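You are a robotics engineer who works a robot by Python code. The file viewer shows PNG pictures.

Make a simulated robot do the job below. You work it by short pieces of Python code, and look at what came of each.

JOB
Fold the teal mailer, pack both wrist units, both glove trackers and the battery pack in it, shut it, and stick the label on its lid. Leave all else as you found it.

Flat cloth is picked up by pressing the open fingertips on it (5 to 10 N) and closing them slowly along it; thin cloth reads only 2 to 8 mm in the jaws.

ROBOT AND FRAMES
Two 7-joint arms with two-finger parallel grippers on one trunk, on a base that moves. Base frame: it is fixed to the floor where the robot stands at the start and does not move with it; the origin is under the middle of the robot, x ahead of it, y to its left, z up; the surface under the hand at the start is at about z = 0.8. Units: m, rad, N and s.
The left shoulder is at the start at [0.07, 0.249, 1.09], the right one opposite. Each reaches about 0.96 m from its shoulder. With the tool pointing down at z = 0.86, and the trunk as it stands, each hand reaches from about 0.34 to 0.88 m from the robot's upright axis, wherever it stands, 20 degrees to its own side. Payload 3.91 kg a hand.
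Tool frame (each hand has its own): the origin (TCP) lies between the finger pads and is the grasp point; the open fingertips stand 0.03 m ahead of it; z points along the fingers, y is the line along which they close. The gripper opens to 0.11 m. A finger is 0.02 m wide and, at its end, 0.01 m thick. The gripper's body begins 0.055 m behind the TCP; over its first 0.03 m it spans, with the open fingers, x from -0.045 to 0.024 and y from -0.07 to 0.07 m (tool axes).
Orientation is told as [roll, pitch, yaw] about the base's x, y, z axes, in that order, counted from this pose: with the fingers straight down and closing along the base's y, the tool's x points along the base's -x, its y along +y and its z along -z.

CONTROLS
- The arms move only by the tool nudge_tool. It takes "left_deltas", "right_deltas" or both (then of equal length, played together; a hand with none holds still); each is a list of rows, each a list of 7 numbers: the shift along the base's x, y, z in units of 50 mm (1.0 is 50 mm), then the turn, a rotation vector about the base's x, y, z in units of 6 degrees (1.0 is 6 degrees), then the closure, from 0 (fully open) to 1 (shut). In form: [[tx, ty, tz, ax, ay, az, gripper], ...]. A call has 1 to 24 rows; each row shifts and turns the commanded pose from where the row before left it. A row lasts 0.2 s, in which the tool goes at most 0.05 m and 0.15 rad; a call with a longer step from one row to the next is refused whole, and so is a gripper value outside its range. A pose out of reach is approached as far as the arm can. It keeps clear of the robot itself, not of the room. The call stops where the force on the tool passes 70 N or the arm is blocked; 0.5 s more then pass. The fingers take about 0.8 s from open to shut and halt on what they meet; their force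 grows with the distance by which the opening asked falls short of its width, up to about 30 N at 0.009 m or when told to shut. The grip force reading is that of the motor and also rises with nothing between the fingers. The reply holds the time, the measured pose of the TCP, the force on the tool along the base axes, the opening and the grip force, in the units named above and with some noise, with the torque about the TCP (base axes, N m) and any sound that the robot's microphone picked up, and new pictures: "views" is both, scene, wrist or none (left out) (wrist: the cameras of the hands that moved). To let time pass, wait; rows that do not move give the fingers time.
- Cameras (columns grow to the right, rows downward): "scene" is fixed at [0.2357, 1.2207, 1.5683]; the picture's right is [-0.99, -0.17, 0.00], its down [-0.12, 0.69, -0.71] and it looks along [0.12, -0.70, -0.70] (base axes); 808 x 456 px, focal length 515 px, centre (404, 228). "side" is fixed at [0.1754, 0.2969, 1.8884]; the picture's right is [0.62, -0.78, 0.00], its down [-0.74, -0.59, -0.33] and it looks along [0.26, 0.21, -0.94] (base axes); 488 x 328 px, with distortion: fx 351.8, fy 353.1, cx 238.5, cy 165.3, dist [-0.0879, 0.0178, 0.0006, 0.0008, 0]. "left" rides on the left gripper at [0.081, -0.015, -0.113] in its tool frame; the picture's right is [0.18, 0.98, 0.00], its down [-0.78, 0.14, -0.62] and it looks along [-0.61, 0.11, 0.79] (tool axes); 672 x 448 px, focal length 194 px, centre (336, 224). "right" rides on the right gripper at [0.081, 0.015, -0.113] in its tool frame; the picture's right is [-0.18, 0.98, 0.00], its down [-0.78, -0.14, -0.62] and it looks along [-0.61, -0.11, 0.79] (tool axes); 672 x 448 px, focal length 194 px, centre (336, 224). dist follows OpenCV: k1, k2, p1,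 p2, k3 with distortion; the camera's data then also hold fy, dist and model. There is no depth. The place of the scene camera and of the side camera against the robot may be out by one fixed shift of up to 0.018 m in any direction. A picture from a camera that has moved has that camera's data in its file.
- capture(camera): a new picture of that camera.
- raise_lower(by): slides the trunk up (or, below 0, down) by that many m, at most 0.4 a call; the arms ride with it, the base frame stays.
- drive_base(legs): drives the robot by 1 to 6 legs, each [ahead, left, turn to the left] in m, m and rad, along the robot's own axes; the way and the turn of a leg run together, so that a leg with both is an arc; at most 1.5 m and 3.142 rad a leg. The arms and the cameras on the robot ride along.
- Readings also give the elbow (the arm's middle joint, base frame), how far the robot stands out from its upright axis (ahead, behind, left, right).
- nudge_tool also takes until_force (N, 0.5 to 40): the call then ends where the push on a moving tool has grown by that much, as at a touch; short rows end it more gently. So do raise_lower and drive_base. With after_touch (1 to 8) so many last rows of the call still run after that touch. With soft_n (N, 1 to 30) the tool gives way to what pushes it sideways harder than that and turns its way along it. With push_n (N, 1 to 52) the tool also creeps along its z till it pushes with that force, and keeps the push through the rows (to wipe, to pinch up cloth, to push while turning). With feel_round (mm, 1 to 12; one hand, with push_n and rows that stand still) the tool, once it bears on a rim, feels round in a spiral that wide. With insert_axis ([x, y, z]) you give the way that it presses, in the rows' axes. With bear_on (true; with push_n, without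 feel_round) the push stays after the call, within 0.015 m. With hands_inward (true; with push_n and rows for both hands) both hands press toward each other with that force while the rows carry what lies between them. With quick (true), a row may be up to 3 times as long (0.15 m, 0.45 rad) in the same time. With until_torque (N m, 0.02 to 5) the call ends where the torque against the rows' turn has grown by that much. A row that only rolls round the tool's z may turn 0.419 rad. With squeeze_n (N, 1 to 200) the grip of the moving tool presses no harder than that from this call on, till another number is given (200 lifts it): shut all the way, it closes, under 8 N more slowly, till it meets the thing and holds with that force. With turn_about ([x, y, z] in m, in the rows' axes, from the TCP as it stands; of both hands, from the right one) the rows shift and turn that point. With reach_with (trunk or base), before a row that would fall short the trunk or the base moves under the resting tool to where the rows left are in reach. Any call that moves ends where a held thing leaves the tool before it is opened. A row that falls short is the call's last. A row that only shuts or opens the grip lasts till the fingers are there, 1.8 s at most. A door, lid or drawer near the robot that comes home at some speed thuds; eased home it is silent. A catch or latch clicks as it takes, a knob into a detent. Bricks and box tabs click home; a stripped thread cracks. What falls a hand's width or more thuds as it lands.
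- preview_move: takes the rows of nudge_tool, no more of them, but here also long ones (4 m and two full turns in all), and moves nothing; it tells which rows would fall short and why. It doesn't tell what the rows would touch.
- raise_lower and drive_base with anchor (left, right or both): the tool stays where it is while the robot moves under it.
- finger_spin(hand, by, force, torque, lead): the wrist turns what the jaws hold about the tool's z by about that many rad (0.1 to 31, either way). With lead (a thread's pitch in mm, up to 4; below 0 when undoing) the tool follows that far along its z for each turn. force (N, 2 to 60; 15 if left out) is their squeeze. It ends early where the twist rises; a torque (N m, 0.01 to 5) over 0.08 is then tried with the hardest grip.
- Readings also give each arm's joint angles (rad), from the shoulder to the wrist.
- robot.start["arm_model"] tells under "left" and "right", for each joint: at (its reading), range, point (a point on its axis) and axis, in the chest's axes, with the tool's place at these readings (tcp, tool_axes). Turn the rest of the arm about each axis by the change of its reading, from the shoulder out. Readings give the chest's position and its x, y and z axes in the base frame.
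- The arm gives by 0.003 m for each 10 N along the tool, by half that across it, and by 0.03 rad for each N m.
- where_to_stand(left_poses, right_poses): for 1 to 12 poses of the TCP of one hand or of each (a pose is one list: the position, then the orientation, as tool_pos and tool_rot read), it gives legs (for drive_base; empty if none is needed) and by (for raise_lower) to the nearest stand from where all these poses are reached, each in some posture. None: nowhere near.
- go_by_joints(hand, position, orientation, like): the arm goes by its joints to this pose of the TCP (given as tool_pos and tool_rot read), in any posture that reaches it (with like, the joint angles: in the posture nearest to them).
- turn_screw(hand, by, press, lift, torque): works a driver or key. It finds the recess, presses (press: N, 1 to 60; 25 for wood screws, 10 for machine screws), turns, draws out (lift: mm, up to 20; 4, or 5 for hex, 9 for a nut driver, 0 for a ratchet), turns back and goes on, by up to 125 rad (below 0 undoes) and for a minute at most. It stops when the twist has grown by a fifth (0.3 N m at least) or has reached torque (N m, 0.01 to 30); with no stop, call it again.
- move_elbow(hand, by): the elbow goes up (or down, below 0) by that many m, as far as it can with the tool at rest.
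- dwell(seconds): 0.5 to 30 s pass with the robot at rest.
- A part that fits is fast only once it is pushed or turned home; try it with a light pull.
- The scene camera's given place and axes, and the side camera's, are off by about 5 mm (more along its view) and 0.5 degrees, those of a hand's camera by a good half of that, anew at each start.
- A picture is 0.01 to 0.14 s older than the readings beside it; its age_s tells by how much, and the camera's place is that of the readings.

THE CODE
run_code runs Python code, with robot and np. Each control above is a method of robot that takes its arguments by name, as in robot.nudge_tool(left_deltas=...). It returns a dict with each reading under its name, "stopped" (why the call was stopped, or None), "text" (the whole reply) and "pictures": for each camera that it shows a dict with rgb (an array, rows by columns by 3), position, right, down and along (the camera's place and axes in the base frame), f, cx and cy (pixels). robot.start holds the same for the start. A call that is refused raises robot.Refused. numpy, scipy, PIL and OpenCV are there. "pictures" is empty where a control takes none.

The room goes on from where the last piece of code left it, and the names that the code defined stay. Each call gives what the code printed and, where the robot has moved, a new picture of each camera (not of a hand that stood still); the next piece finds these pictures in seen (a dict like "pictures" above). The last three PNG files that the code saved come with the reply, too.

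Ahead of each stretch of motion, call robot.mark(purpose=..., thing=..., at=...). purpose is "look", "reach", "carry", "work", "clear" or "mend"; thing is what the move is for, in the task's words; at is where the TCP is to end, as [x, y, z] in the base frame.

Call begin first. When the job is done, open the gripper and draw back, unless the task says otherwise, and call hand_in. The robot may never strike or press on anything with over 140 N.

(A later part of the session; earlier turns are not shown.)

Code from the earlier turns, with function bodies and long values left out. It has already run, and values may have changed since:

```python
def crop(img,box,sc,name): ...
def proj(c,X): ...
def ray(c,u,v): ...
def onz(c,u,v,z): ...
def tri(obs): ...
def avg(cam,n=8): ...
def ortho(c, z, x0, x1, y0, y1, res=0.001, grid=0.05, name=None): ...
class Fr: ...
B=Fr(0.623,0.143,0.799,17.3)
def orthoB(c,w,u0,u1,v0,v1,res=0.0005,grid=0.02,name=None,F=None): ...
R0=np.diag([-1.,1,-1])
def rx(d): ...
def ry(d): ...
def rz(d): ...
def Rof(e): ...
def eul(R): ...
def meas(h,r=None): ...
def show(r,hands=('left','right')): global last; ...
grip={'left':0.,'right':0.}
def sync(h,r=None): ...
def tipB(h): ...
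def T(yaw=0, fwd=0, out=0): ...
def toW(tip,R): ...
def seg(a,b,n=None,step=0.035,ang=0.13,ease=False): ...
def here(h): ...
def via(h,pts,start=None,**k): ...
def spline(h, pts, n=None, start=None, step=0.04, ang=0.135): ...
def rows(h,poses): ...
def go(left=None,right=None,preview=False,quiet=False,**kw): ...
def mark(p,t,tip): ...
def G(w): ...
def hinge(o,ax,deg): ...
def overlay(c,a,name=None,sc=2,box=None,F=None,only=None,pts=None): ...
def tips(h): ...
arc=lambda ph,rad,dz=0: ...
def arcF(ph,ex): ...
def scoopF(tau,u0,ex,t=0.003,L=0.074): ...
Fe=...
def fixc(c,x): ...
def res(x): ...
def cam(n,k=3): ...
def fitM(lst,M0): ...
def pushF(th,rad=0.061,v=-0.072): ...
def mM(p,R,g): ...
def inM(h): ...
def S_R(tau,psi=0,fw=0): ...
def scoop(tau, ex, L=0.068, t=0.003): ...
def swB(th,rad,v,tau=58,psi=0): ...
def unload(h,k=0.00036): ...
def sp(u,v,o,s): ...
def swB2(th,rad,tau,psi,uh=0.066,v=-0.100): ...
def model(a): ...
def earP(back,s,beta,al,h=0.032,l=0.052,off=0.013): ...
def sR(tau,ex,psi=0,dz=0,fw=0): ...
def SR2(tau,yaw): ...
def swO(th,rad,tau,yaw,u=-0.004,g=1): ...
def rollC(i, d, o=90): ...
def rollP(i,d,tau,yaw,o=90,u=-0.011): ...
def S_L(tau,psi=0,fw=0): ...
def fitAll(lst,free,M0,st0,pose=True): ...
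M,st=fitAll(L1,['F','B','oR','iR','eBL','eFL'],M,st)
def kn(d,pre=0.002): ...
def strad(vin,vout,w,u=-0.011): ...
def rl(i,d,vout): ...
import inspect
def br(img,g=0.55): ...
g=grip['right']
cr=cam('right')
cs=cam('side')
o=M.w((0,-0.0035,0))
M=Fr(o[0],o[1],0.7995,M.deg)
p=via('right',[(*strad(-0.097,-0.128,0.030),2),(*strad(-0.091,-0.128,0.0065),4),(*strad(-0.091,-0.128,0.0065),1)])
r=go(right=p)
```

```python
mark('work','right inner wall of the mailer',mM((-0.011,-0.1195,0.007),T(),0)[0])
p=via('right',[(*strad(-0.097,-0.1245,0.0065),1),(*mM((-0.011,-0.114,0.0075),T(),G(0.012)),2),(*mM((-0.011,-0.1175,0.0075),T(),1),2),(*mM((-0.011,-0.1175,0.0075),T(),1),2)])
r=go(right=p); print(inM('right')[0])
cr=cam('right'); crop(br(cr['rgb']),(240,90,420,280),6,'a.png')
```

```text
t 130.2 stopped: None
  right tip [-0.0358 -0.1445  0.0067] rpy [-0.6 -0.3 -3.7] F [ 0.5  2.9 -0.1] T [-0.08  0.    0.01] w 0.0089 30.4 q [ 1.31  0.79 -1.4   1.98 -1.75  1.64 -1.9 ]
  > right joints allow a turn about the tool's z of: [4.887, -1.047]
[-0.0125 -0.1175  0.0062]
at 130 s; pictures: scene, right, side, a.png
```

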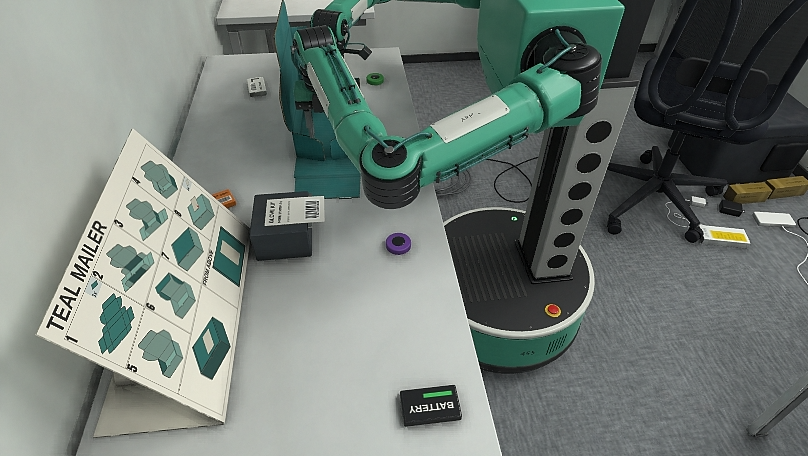

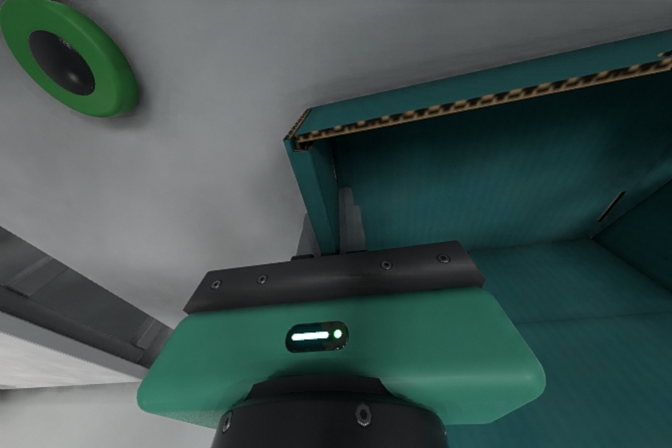

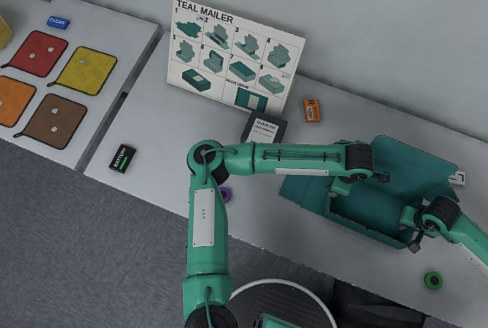

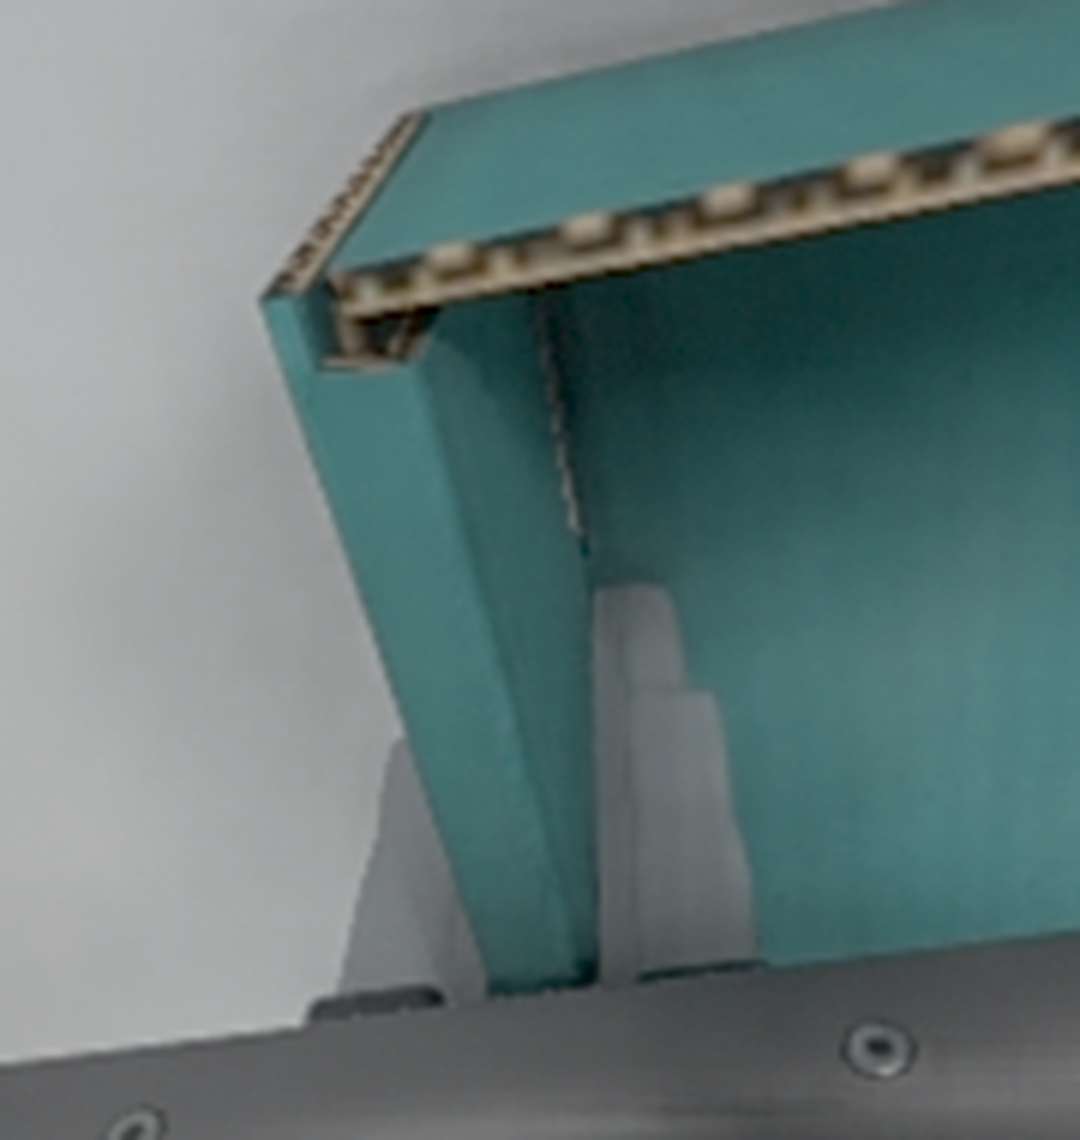

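```python
print(r['text'])
cr=cam('right',5)
crop(br(cr['rgb'],0.5),(315,130,365,200),16,'a.png')
for px in [(240+540/6,90+310/6),(240+578/6,90+540/6),(240+585/6,90+550/6)]:
    print([M.b(onz(cr,*px,0.7995+w)).round(4) for w in (0.003,0.006)])
for px in [(240+415/6,90+112/6),(240+428/6,90+110/6)]:
    print([M.b(onz(cr,*px,0.7995+w)).round(4) for w in (0.0015,)])
for px in [(240+263/6,90+298/6),(240+418/6,90+360/6),(240+318/6,90+368/6)]:
    print([M.b(onz(cr,*px,0.7995+w)).round(4) for w in (0.076,0.078)])
cs=cam('side',5); crop(br(cs['rgb'],0.6),(370,185,430,260),14,'c.png')
overlay(cr,{**st,'iR':180},'b.png',6,(240,90,420,280),F=M)
```

```text
time: 130.2
left_tool_pos: [0.5852, 0.2444, 0.901]
left_tool_rot: [-0.002, 0.001, 1.817]
left_ft_force: [0.6, -0.6, 6.8]
left_mean force: [0.57, -0.06, 7.56]
left_wrist_torque: [-0.01, 0.03, 0.0]
left_gripper_width: 0.0502
left_gripper_force: 0.1
left_joint angles: [1.391, 0.456, -1.319, 1.792, 1.445, -1.768, 2.817]
left_elbow: [0.37, 0.5353, 1.0209]
right_tool_pos: [0.6316, -0.0053, 0.8357]
right_tool_rot: [-0.011, -0.005, 0.237]
right_ft_force: [-0.4, 2.9, -0.1]
right_mean force: [-0.07, 2.82, -0.59]
right_wrist_torque: [-0.08, -0.02, 0.01]
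right_gripper_width: 0.0089
right_gripper_force: 30.4
right_joint angles: [1.314, 0.787, -1.401, 1.984, -1.754, 1.639, -1.899]
right_elbow: [0.5715, -0.371, 1.0088]
right joints allow a turn about the tool's z of: [4.887, -1.047]
trunk travel left (down, up): [-0.517, 0.423]
robot x, y, heading: [0.0757, 0.0165, 0.301]
stands out: [0.609, 0.29, 0.481, 0.594]
chest position: [0.0814, 0.0202, 1.082]
chest axes: [[0.9541, 0.2995, -0.0037], [-0.2995, 0.9541, 0.0003], [0.0036, 0.0008, 1.0]]
[array([-0.0579, -0.1128,  0.003 ]), array([-0.0587, -0.1125,  0.006 ])]
[array([-0.0277, -0.1138,  0.003 ]), array([-0.0292, -0.1135,  0.006 ])]
[array([-0.0261, -0.1131,  0.003 ]), array([-0.0276, -0.1128,  0.006 ])]
[array([-0.0804, -0.1223,  0.0015])]
[array([-0.0803, -0.1208,  0.0015])]
[array([-0.0808, -0.1219,  0.076 ]), array([-0.0812, -0.1213,  0.078 ])]
[array([-0.0756, -0.1138,  0.076 ]), array([-0.0762, -0.1134,  0.078 ])]
[array([-0.0763, -0.12  ,  0.076 ]), array([-0.0768, -0.1194,  0.078 ])]
at 130 s; pictures: a.png, c.png, b.png
```

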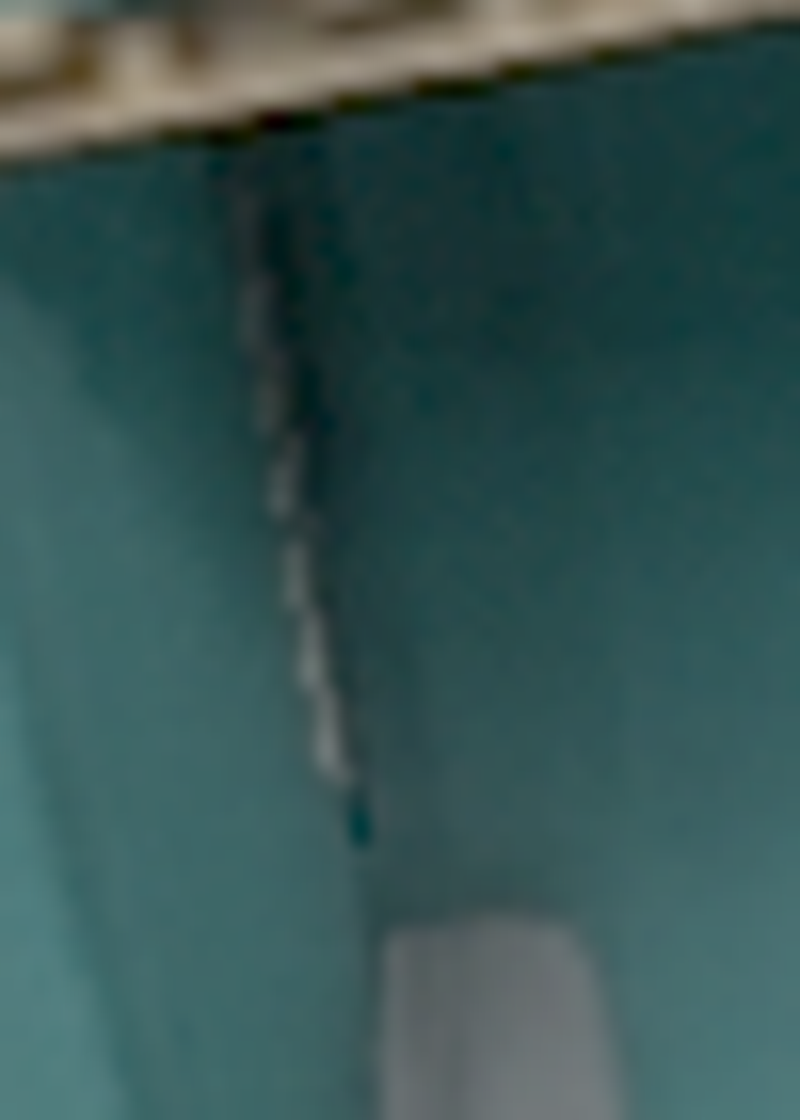

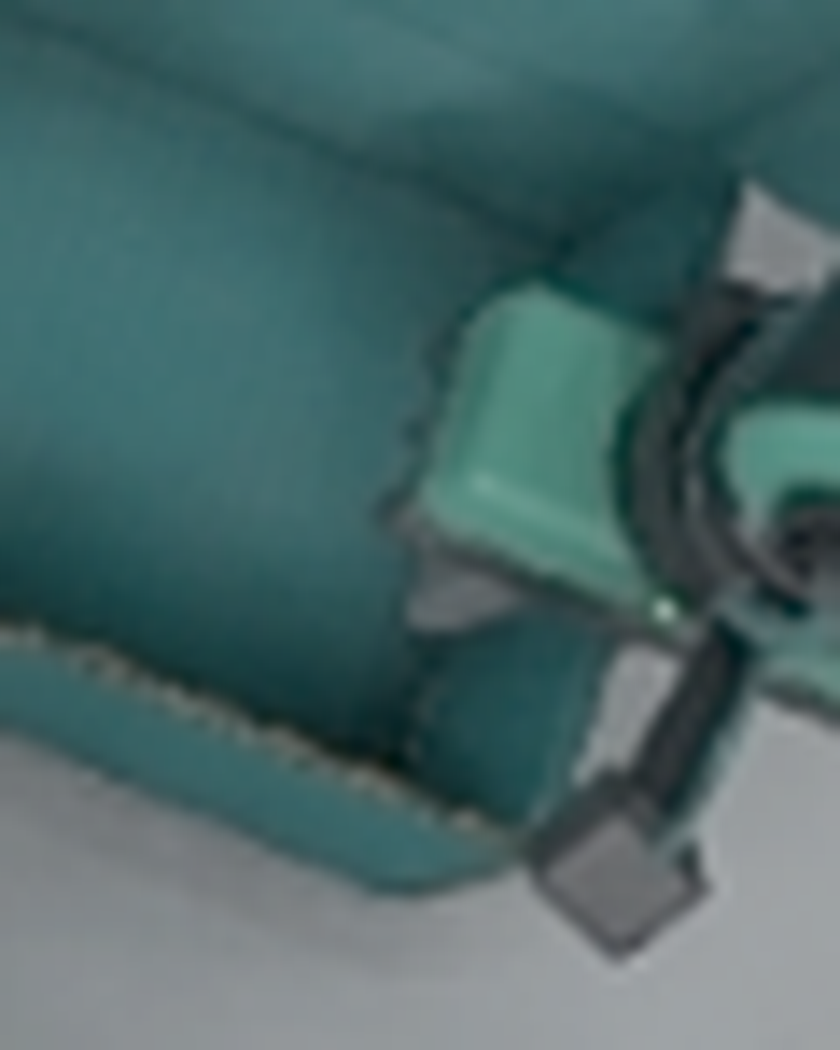

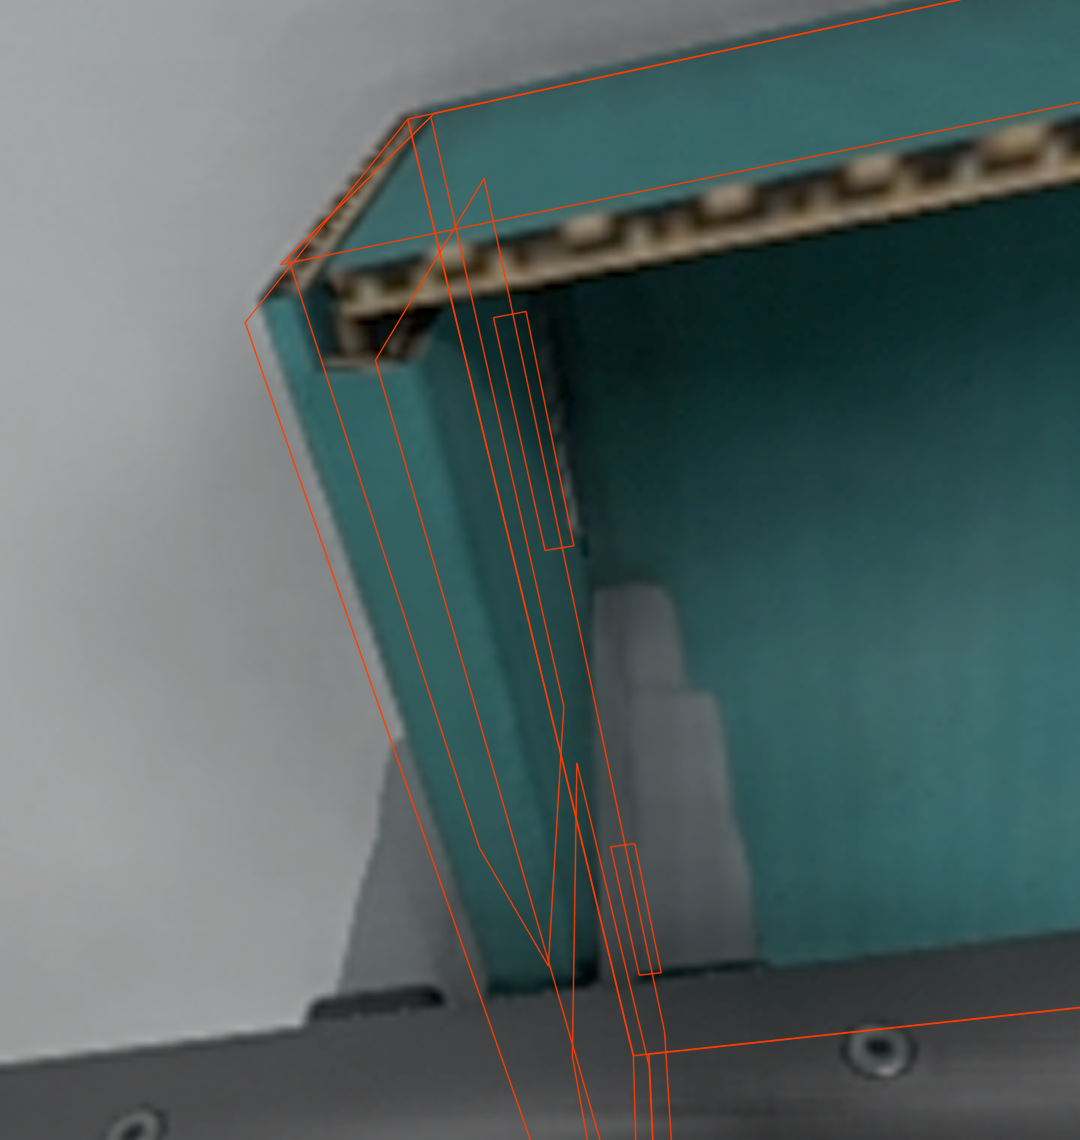

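```python
mark('work','right inner wall of the mailer',mM((-0.011,-0.1175,0.004),T(),0)[0])
q=lambda w,g:mM((-0.011,-0.1175,w),T(),g)
r=go(right=[q(0.0045,1),q(0.002,1),q(0.002,G(0.007)),q(0.003,G(0.007)),q(0.0045,G(0.022)),q(0.0045,G(0.022))]); print(inM('right')[0])
cr=cam('right',5); crop(br(cr['rgb']),(240,90,420,280),6,'a.png')
```

```text
t 131.5 stopped: None
  right tip [-0.0355 -0.1447  0.005 ] rpy [-0.1 -0.3 -3.7] F [0.  0.  0.3] T [0.   0.01 0.  ] w 0.022 0.0 q [ 1.31  0.79 -1.4   1.99 -1.76  1.63 -1.9 ]
  > right joints allow a turn about the tool's z of: [4.887, -1.047]
[-0.0123 -0.1176  0.0045]
at 132 s; pictures: scene, right, side, a.png
```

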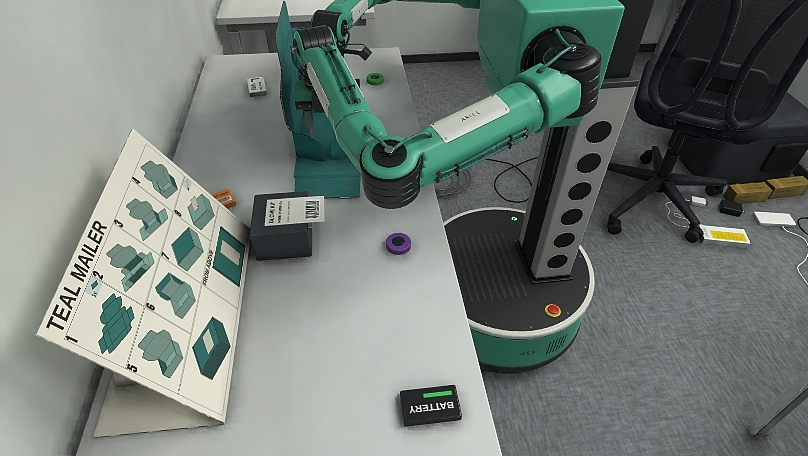

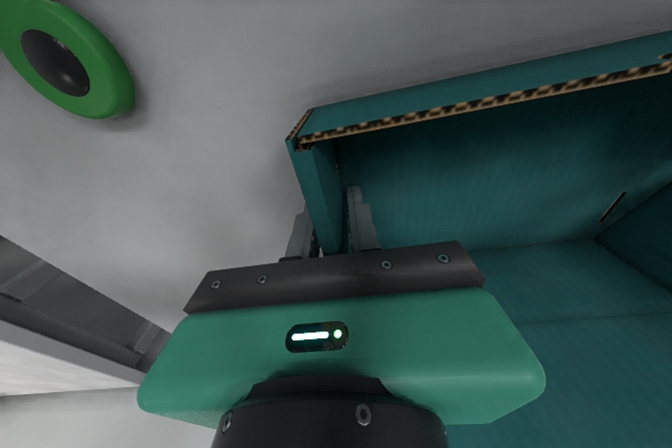

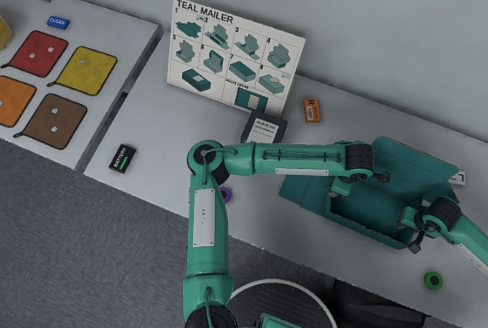

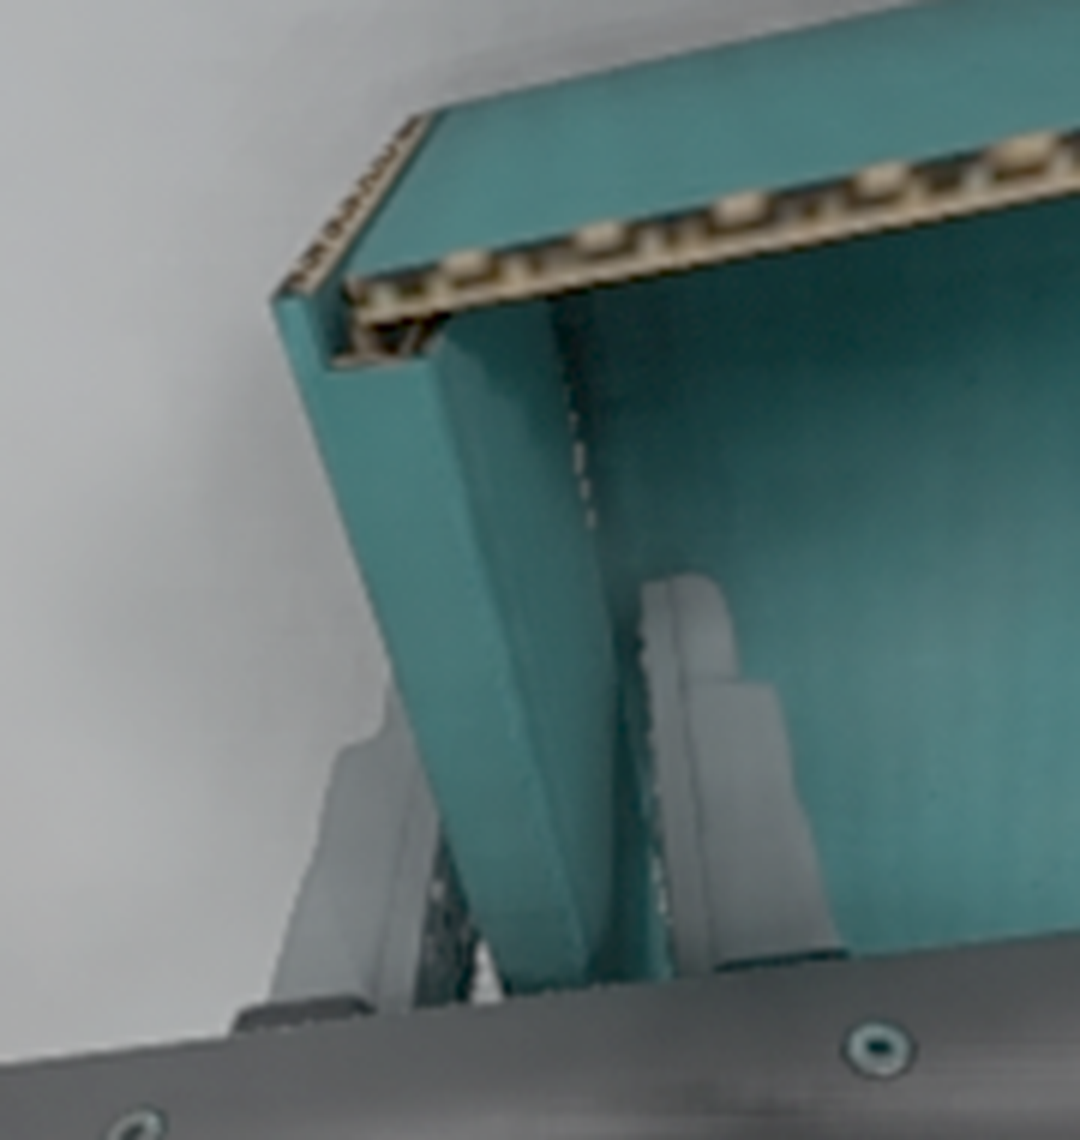

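```python
mark('work','right inner wall of the mailer',mM((-0.011,-0.1175,0.008),T(),0)[0])
q=lambda w,g:mM((-0.011,-0.1172,w),T(),g)
r=go(right=[q(0.014,G(0.018)),q(0.014,1),q(0.014,1),q(0.009,1),q(0.004,1),q(-0.001,1),q(-0.002,1),q(-0.002,1)]); print(inM('right')[0])
cr=cam('right',5); crop(br(cr['rgb']),(240,90,420,280),6,'a.png')
```

```text
t 133.4 stopped: None
  right tip [-0.037  -0.1456  0.0097] rpy [-0.5 -0.2 -3.7] F [-2.4 -7.  25.1] T [-0.07  0.22  0.07] w 0.0088 29.7 q [ 1.31  0.79 -1.4   1.98 -1.75  1.64 -1.91]
  > right joints allow a turn about the tool's z of: [5.061, -1.047]
[-0.0137 -0.1186  0.0092]
at 133 s; pictures: scene, right, side, a.png
```

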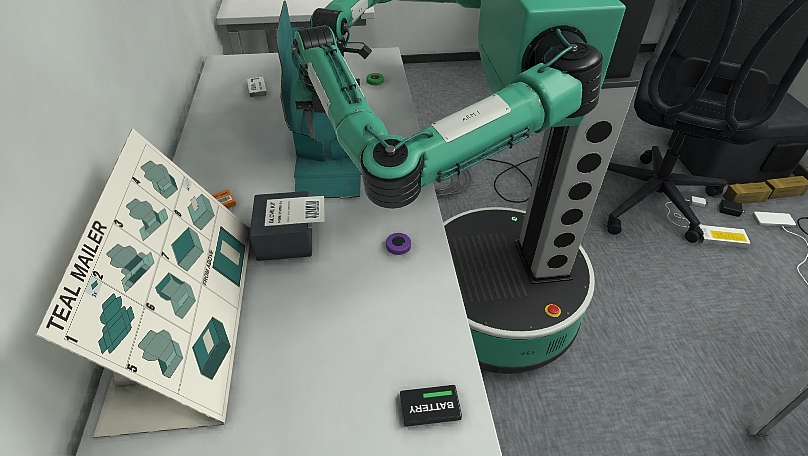

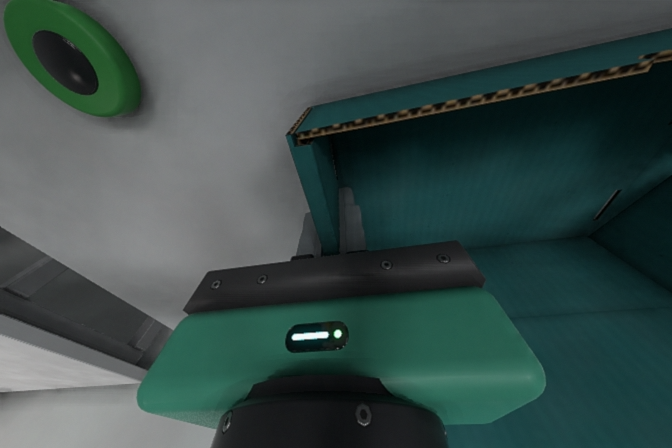

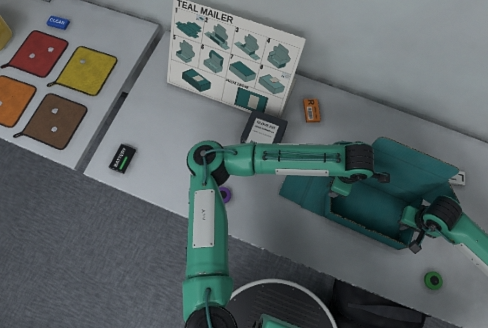

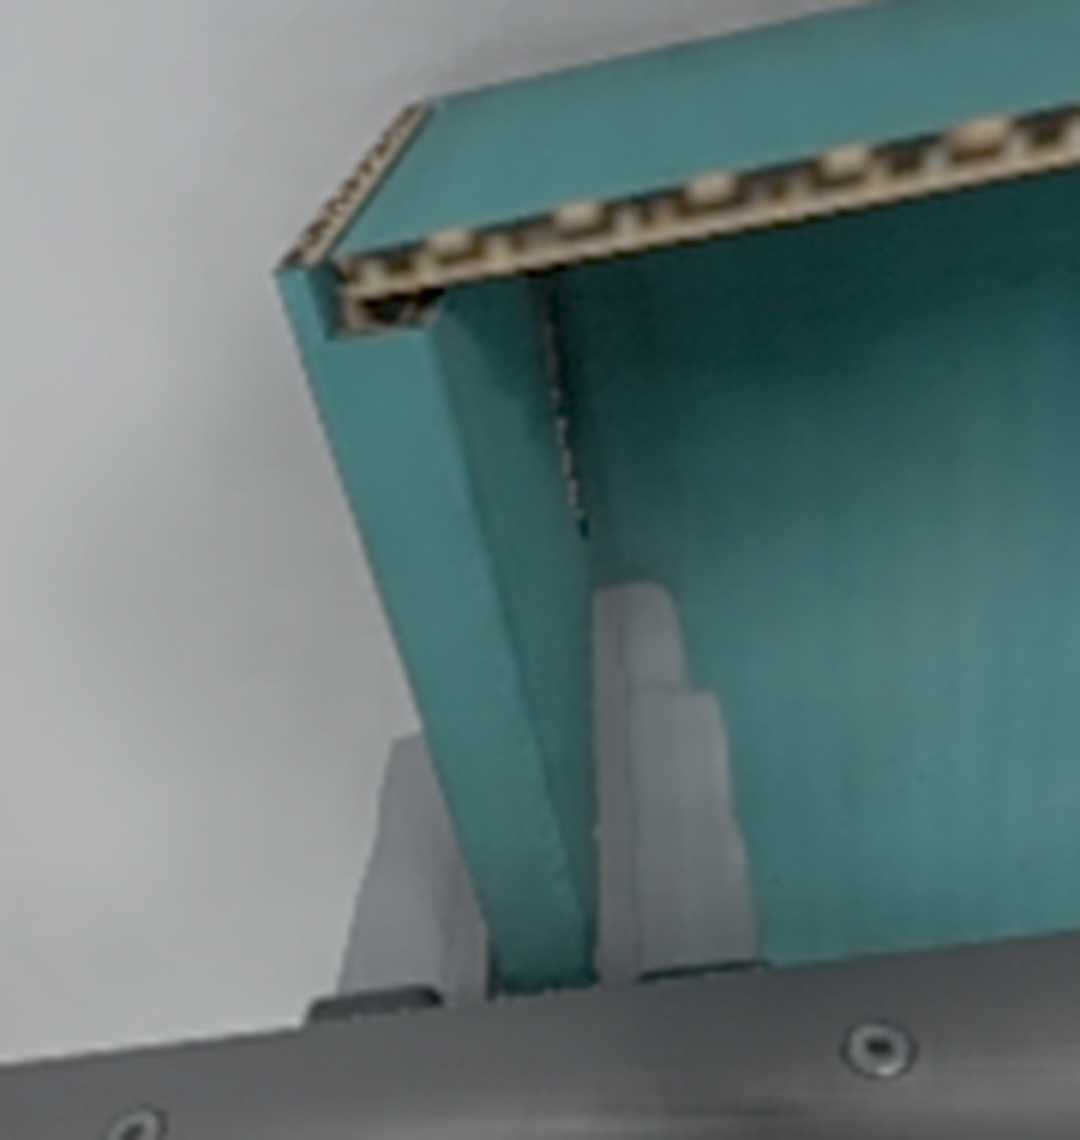

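```python
mark('work','right inner wall of the mailer',mM((-0.012,-0.121,0.008),T(),0)[0])
def qq(th,w,g=1,v=-0.119):
    Rr=rx(-th); return mM(np.array([-0.012,v,0.040])+Rr@np.array([0,0,w-0.040]),Rr@T(),g)
r=go(right=[qq(1.5,0.001),qq(3,0.001),qq(4.5,0.001),qq(4.5,0.001),qq(4.5,0.001)]); print(inM('right')[0])
cr=cam('right',5); crop(br(cr['rgb']),(240,90,420,280),6,'a.png')
```

```text
t 134.5 stopped: None
  right tip [-0.0371 -0.1464  0.0096] rpy [-1.6 -0.2 -3.6] F [ 0.9 -0.9 14.3] T [1.75 0.24 0.  ] w 0.0095 29.7 q [ 1.32  0.78 -1.4   1.98 -1.75  1.66 -1.9 ]
  > right joints allow a turn about the tool's z of: [4.887, -1.047]
[-0.0138 -0.1194  0.0091]
at 135 s; pictures: scene, side, a.png
```

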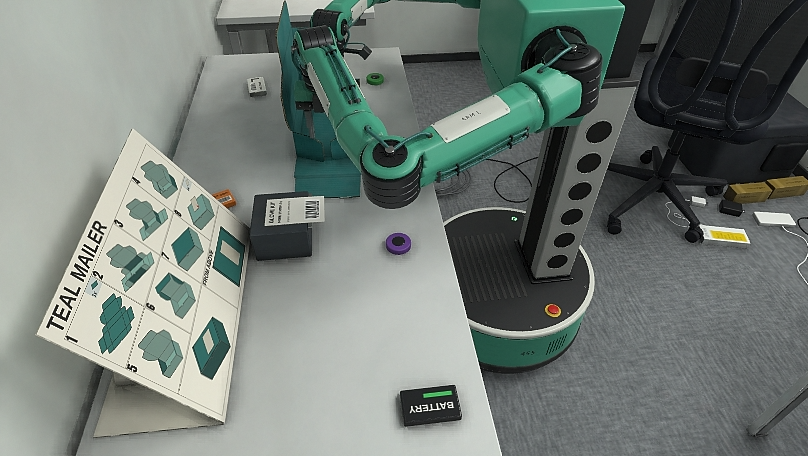

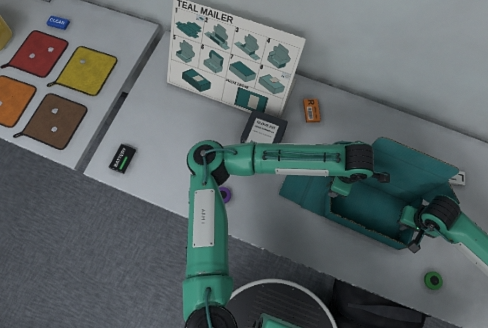

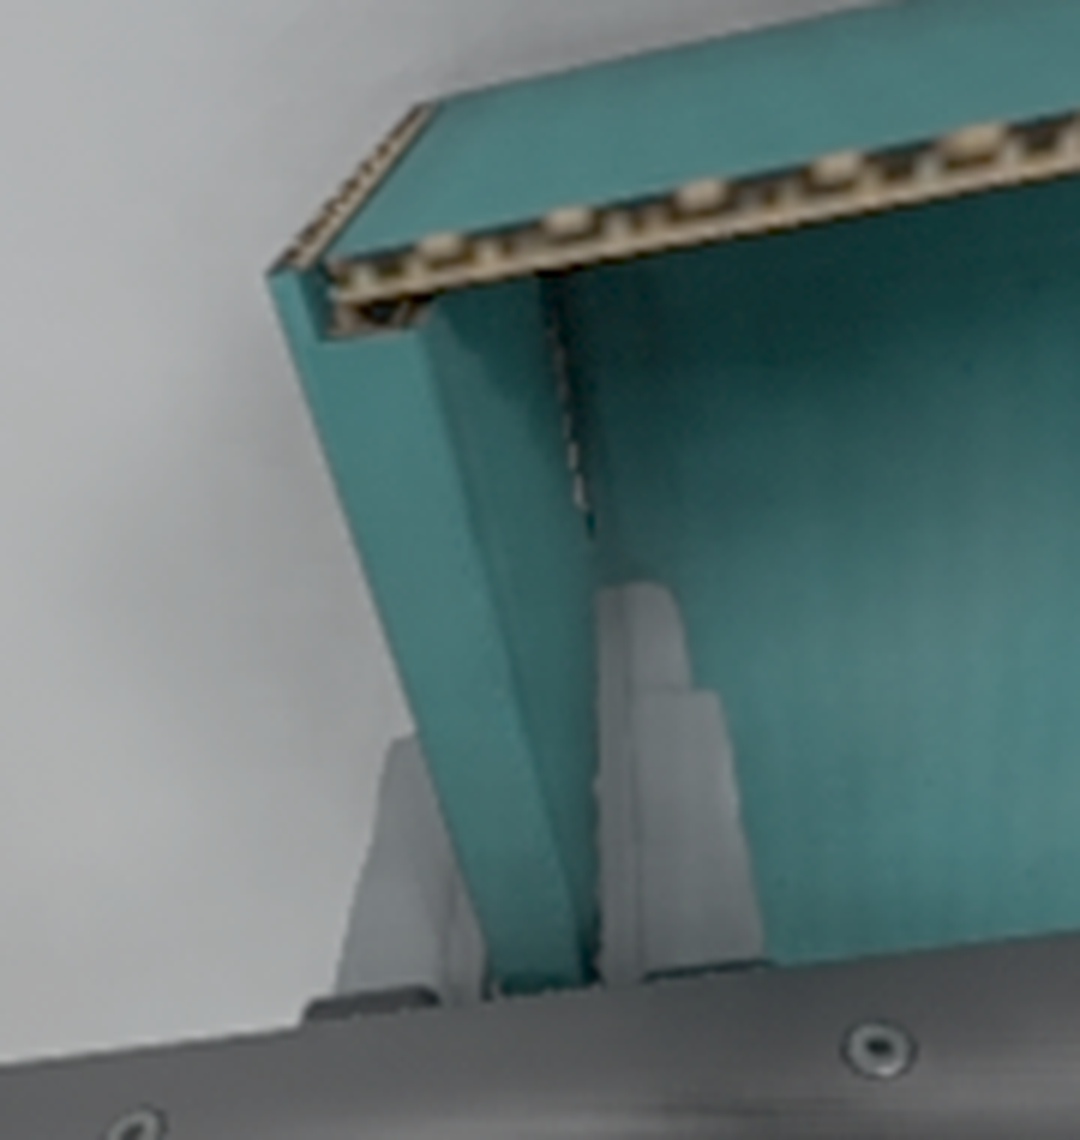

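```python
cs=cam('side',12); crop(br(cs['rgb'],0.6),(370,185,430,260),14,'c.png')
sc=cam('scene',8); crop(br(sc['rgb'],0.6),(270,120,390,215),11,'b.png')
crop(br(sc['rgb'],0.9),(40,120,260,420),5,'a.png')
```

```text
at 135 s; pictures: c.png, b.png, a.png
```

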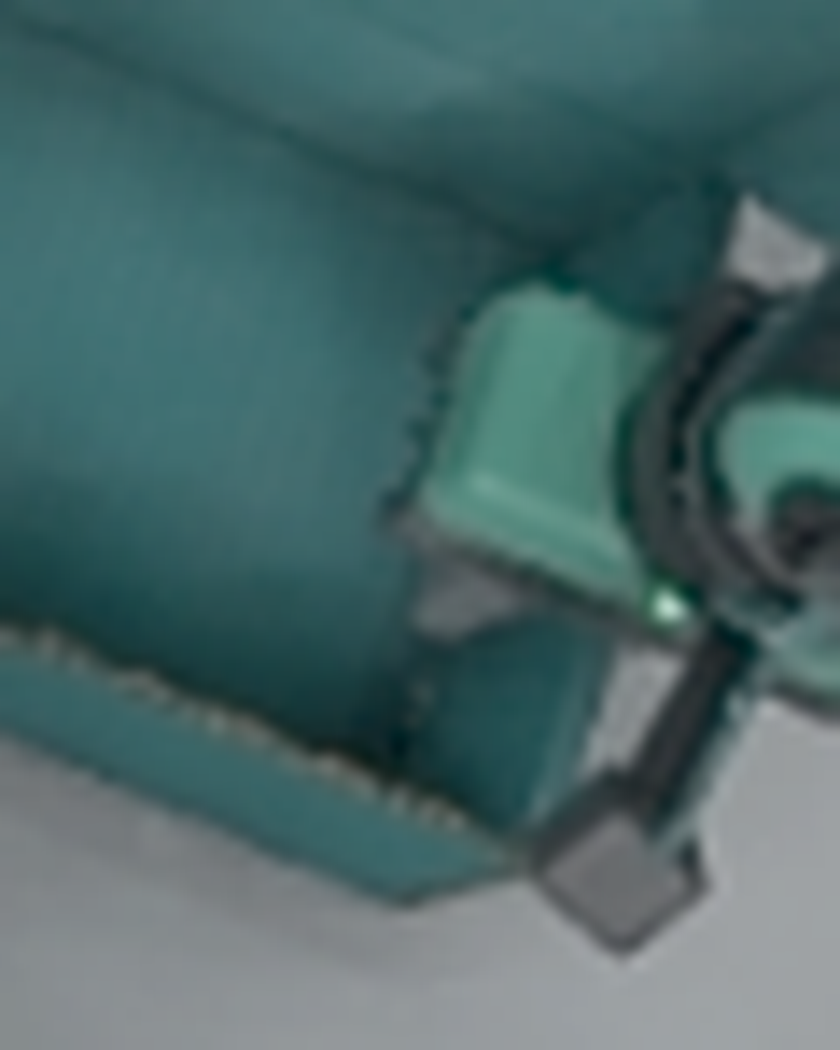

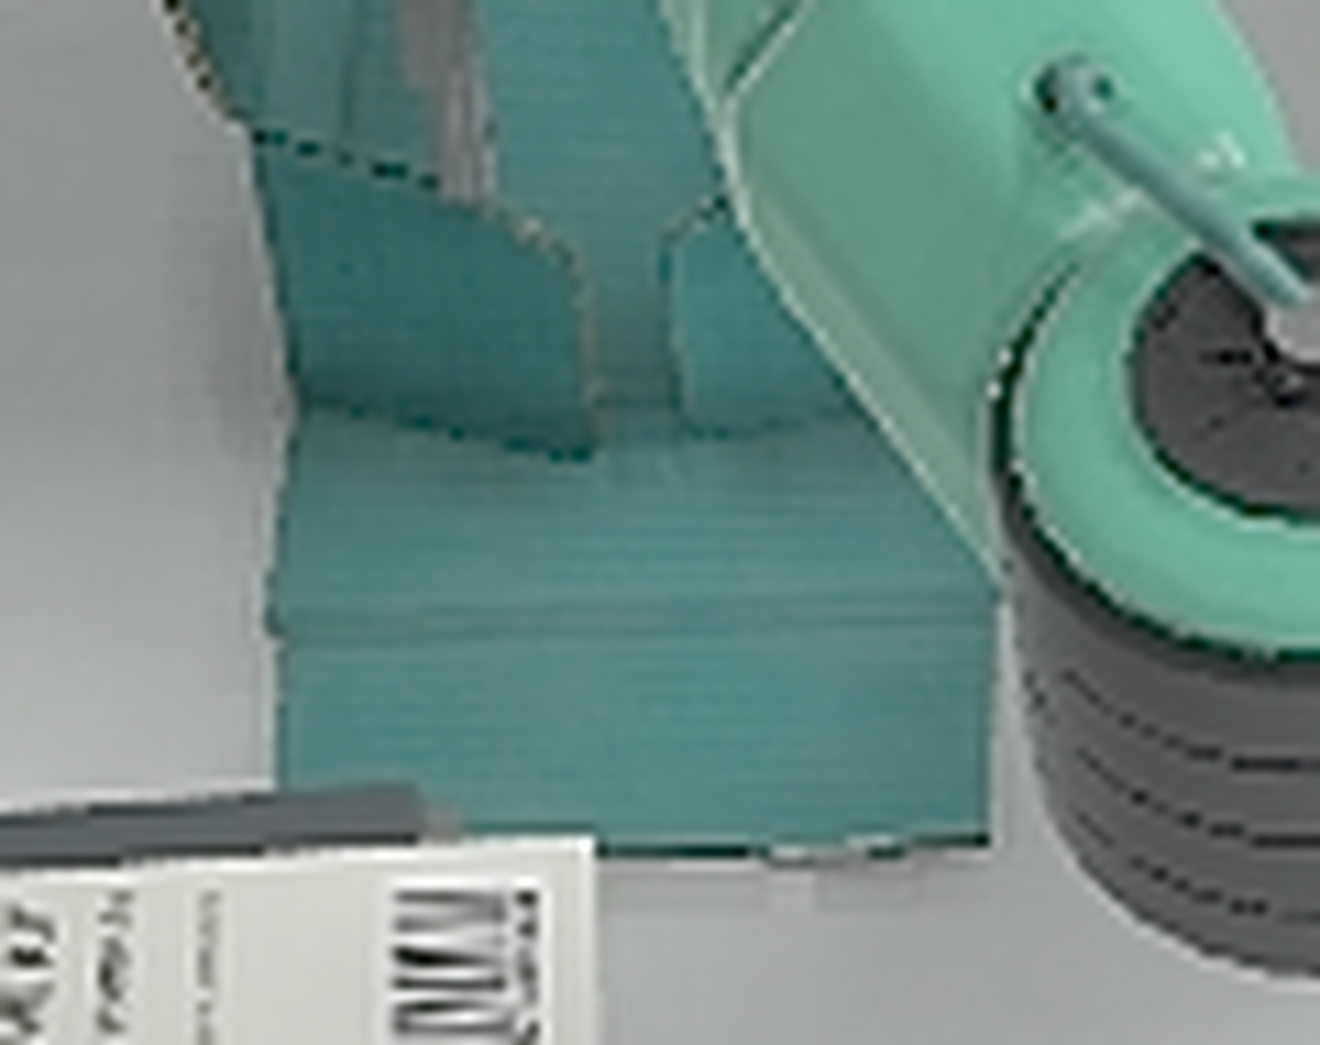

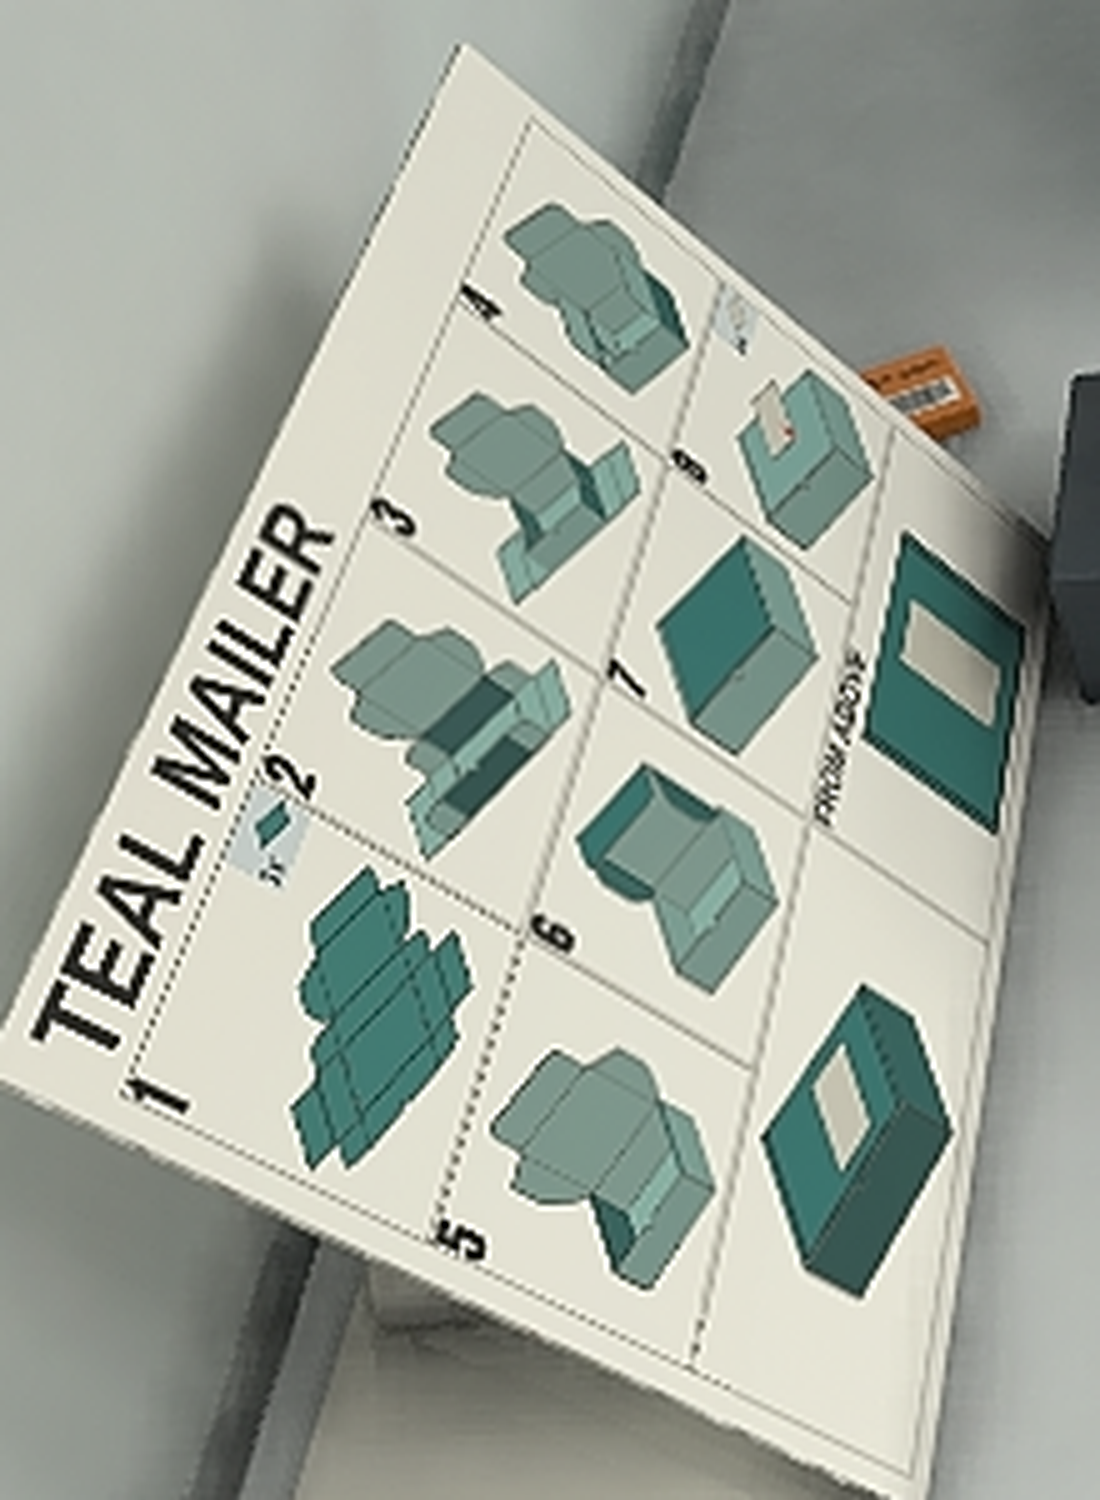

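```python
def MB(u,v,yaw):
    o=B.w((u,v,0)); return Fr(o[0],o[1],0.7995,17.3+yaw)
HOLD=np.array([-0.013,-0.119,0.0095])
def boxhold(u,v,yaw,roll=0,lift=0,g=1):
    piv=np.array([0,-0.1245,0]); p=piv+rx(roll)@(HOLD-piv)+[0,0,lift+0.0005]
    return (np.array([u,v,0])+rz(yaw)@p, rz(yaw)@rx(roll)@T(), g)
u0,v0,y0=-0.0164,-0.028,M.deg-17.3
print(boxhold(u0,v0,y0)[0],tipB('right')[0])
M2=MB(-0.016,-0.128,0)
pr=via('right',[(*boxhold(u0,v0,y0,0,-0.001),2),(*boxhold(u0,v0,y0,0,-0.001),1)])
pr+=spline('right',[boxhold(u0,v0-0.02,y0*0.8,2,0.003),boxhold(-0.016,-0.128,0,7,0.003)],n=9,start=pr[-1])
TL=lambda tau:T(0,0,-tau)
l0=here('left'); print(l0[0])
pl=spline('left',[((-0.012,0.110,0.100),S_L(0,3),l0[2]),((-0.04,0.135,0.115),rx(-6)@rz(75)@R0,0.7),((-0.04,0.175,0.085),rx(-25)@rz(30)@R0,1),((-0.036,0.180,0.025),TL(45),1)],n=16)
print(len(pl),len(pr))
r=go(left=pl,right=pr,preview=True)
```

```text
[-0.0363 -0.146   0.01  ] [-0.0355 -0.1491  0.0016]
[-0.0074  0.1082  0.0697]
16 12
16 rows; every row is in reach
at 135 s; pictures: scene, side
```

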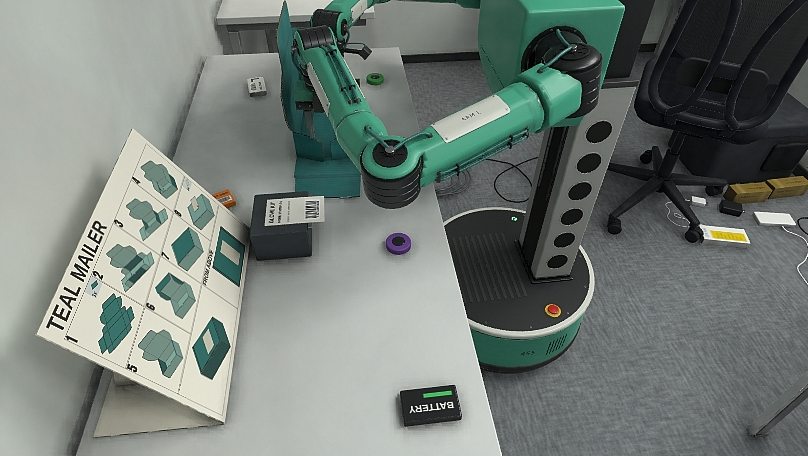

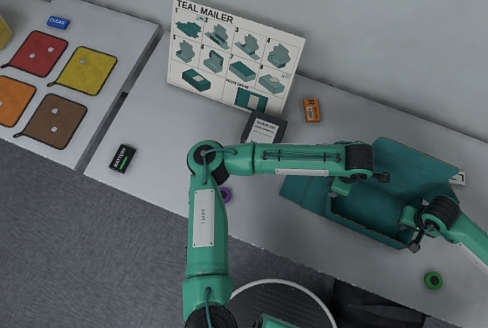

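```python
pl=spline('left',[((-0.012,0.110,0.100),S_L(0,3),l0[2]),((-0.044,0.135,0.115),rx(-6)@rz(75)@R0,0.7),((-0.048,0.170,0.085),rx(-23)@rz(30)@R0,1),((-0.046,0.172,0.025),TL(40),1)],n=16)
mark('reach','left side wall of the mailer',pl[-1][0])
r=go(left=pl,right=pr)
cl=cam('left'); cr=cam('right')
print(M.b(B.w((0,0,0))))
```

```text
t 138.3 stopped: None
  left tip [-0.0457  0.1727  0.0249] rpy [-40.1   0.3   0. ] F [ 0.4 -0.7  0.1] T [ 0.02 -0.04  0.01] w 0.0 22.3 q [ 0.97  0.93 -1.08  2.    1.67 -1.14  0.9 ]
  right tip [-0.0302 -0.2474  0.0142] rpy [ 6.4 -0.2 -0.4] F [-0.   0.2 -0.9] T [-0.14  0.08  0.01] w 0.0091 29.6 q [ 1.26  1.06 -1.32  1.97 -1.66  1.51 -2.25]
  > left joints allow a turn about the tool's z of: [3.84, -2.094]
  > right joints allow a turn about the tool's z of: [5.236, -0.698]
[ 0.0147  0.0289 -0.0005]
at 138 s; pictures: scene, right, left, side
```

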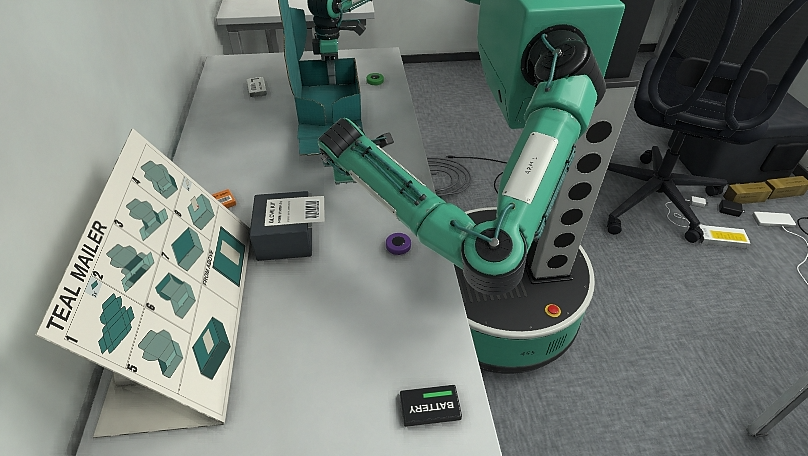

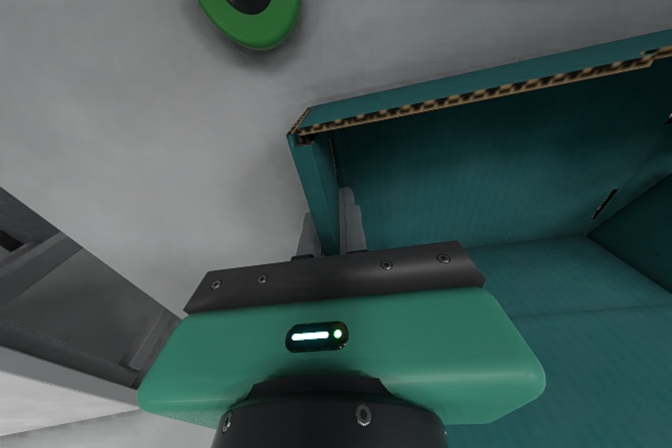

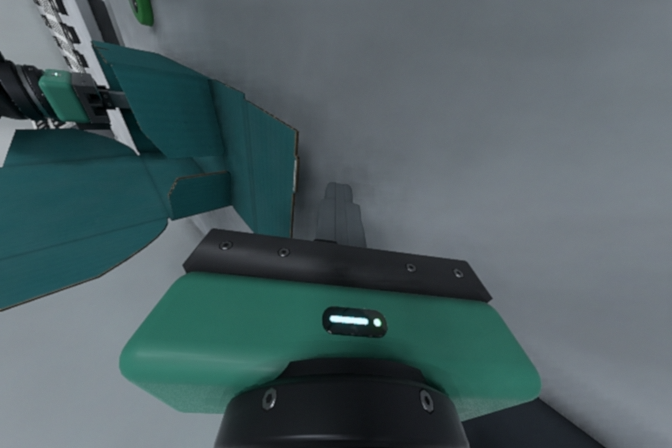

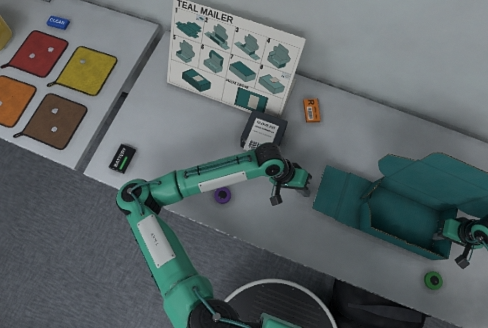

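```python
cs=cam('side',5); sc=cam('scene',5)
crop(br(cl['rgb'],0.7),(130,30,370,250),5,'a.png'); crop(br(cs['rgb'],0.7),(295,140,488,280),7,'b.png'); crop(br(sc['rgb'],0.7),(270,40,400,190),8,'c.png')
```

```text
at 138 s; pictures: a.png, b.png, c.png
```

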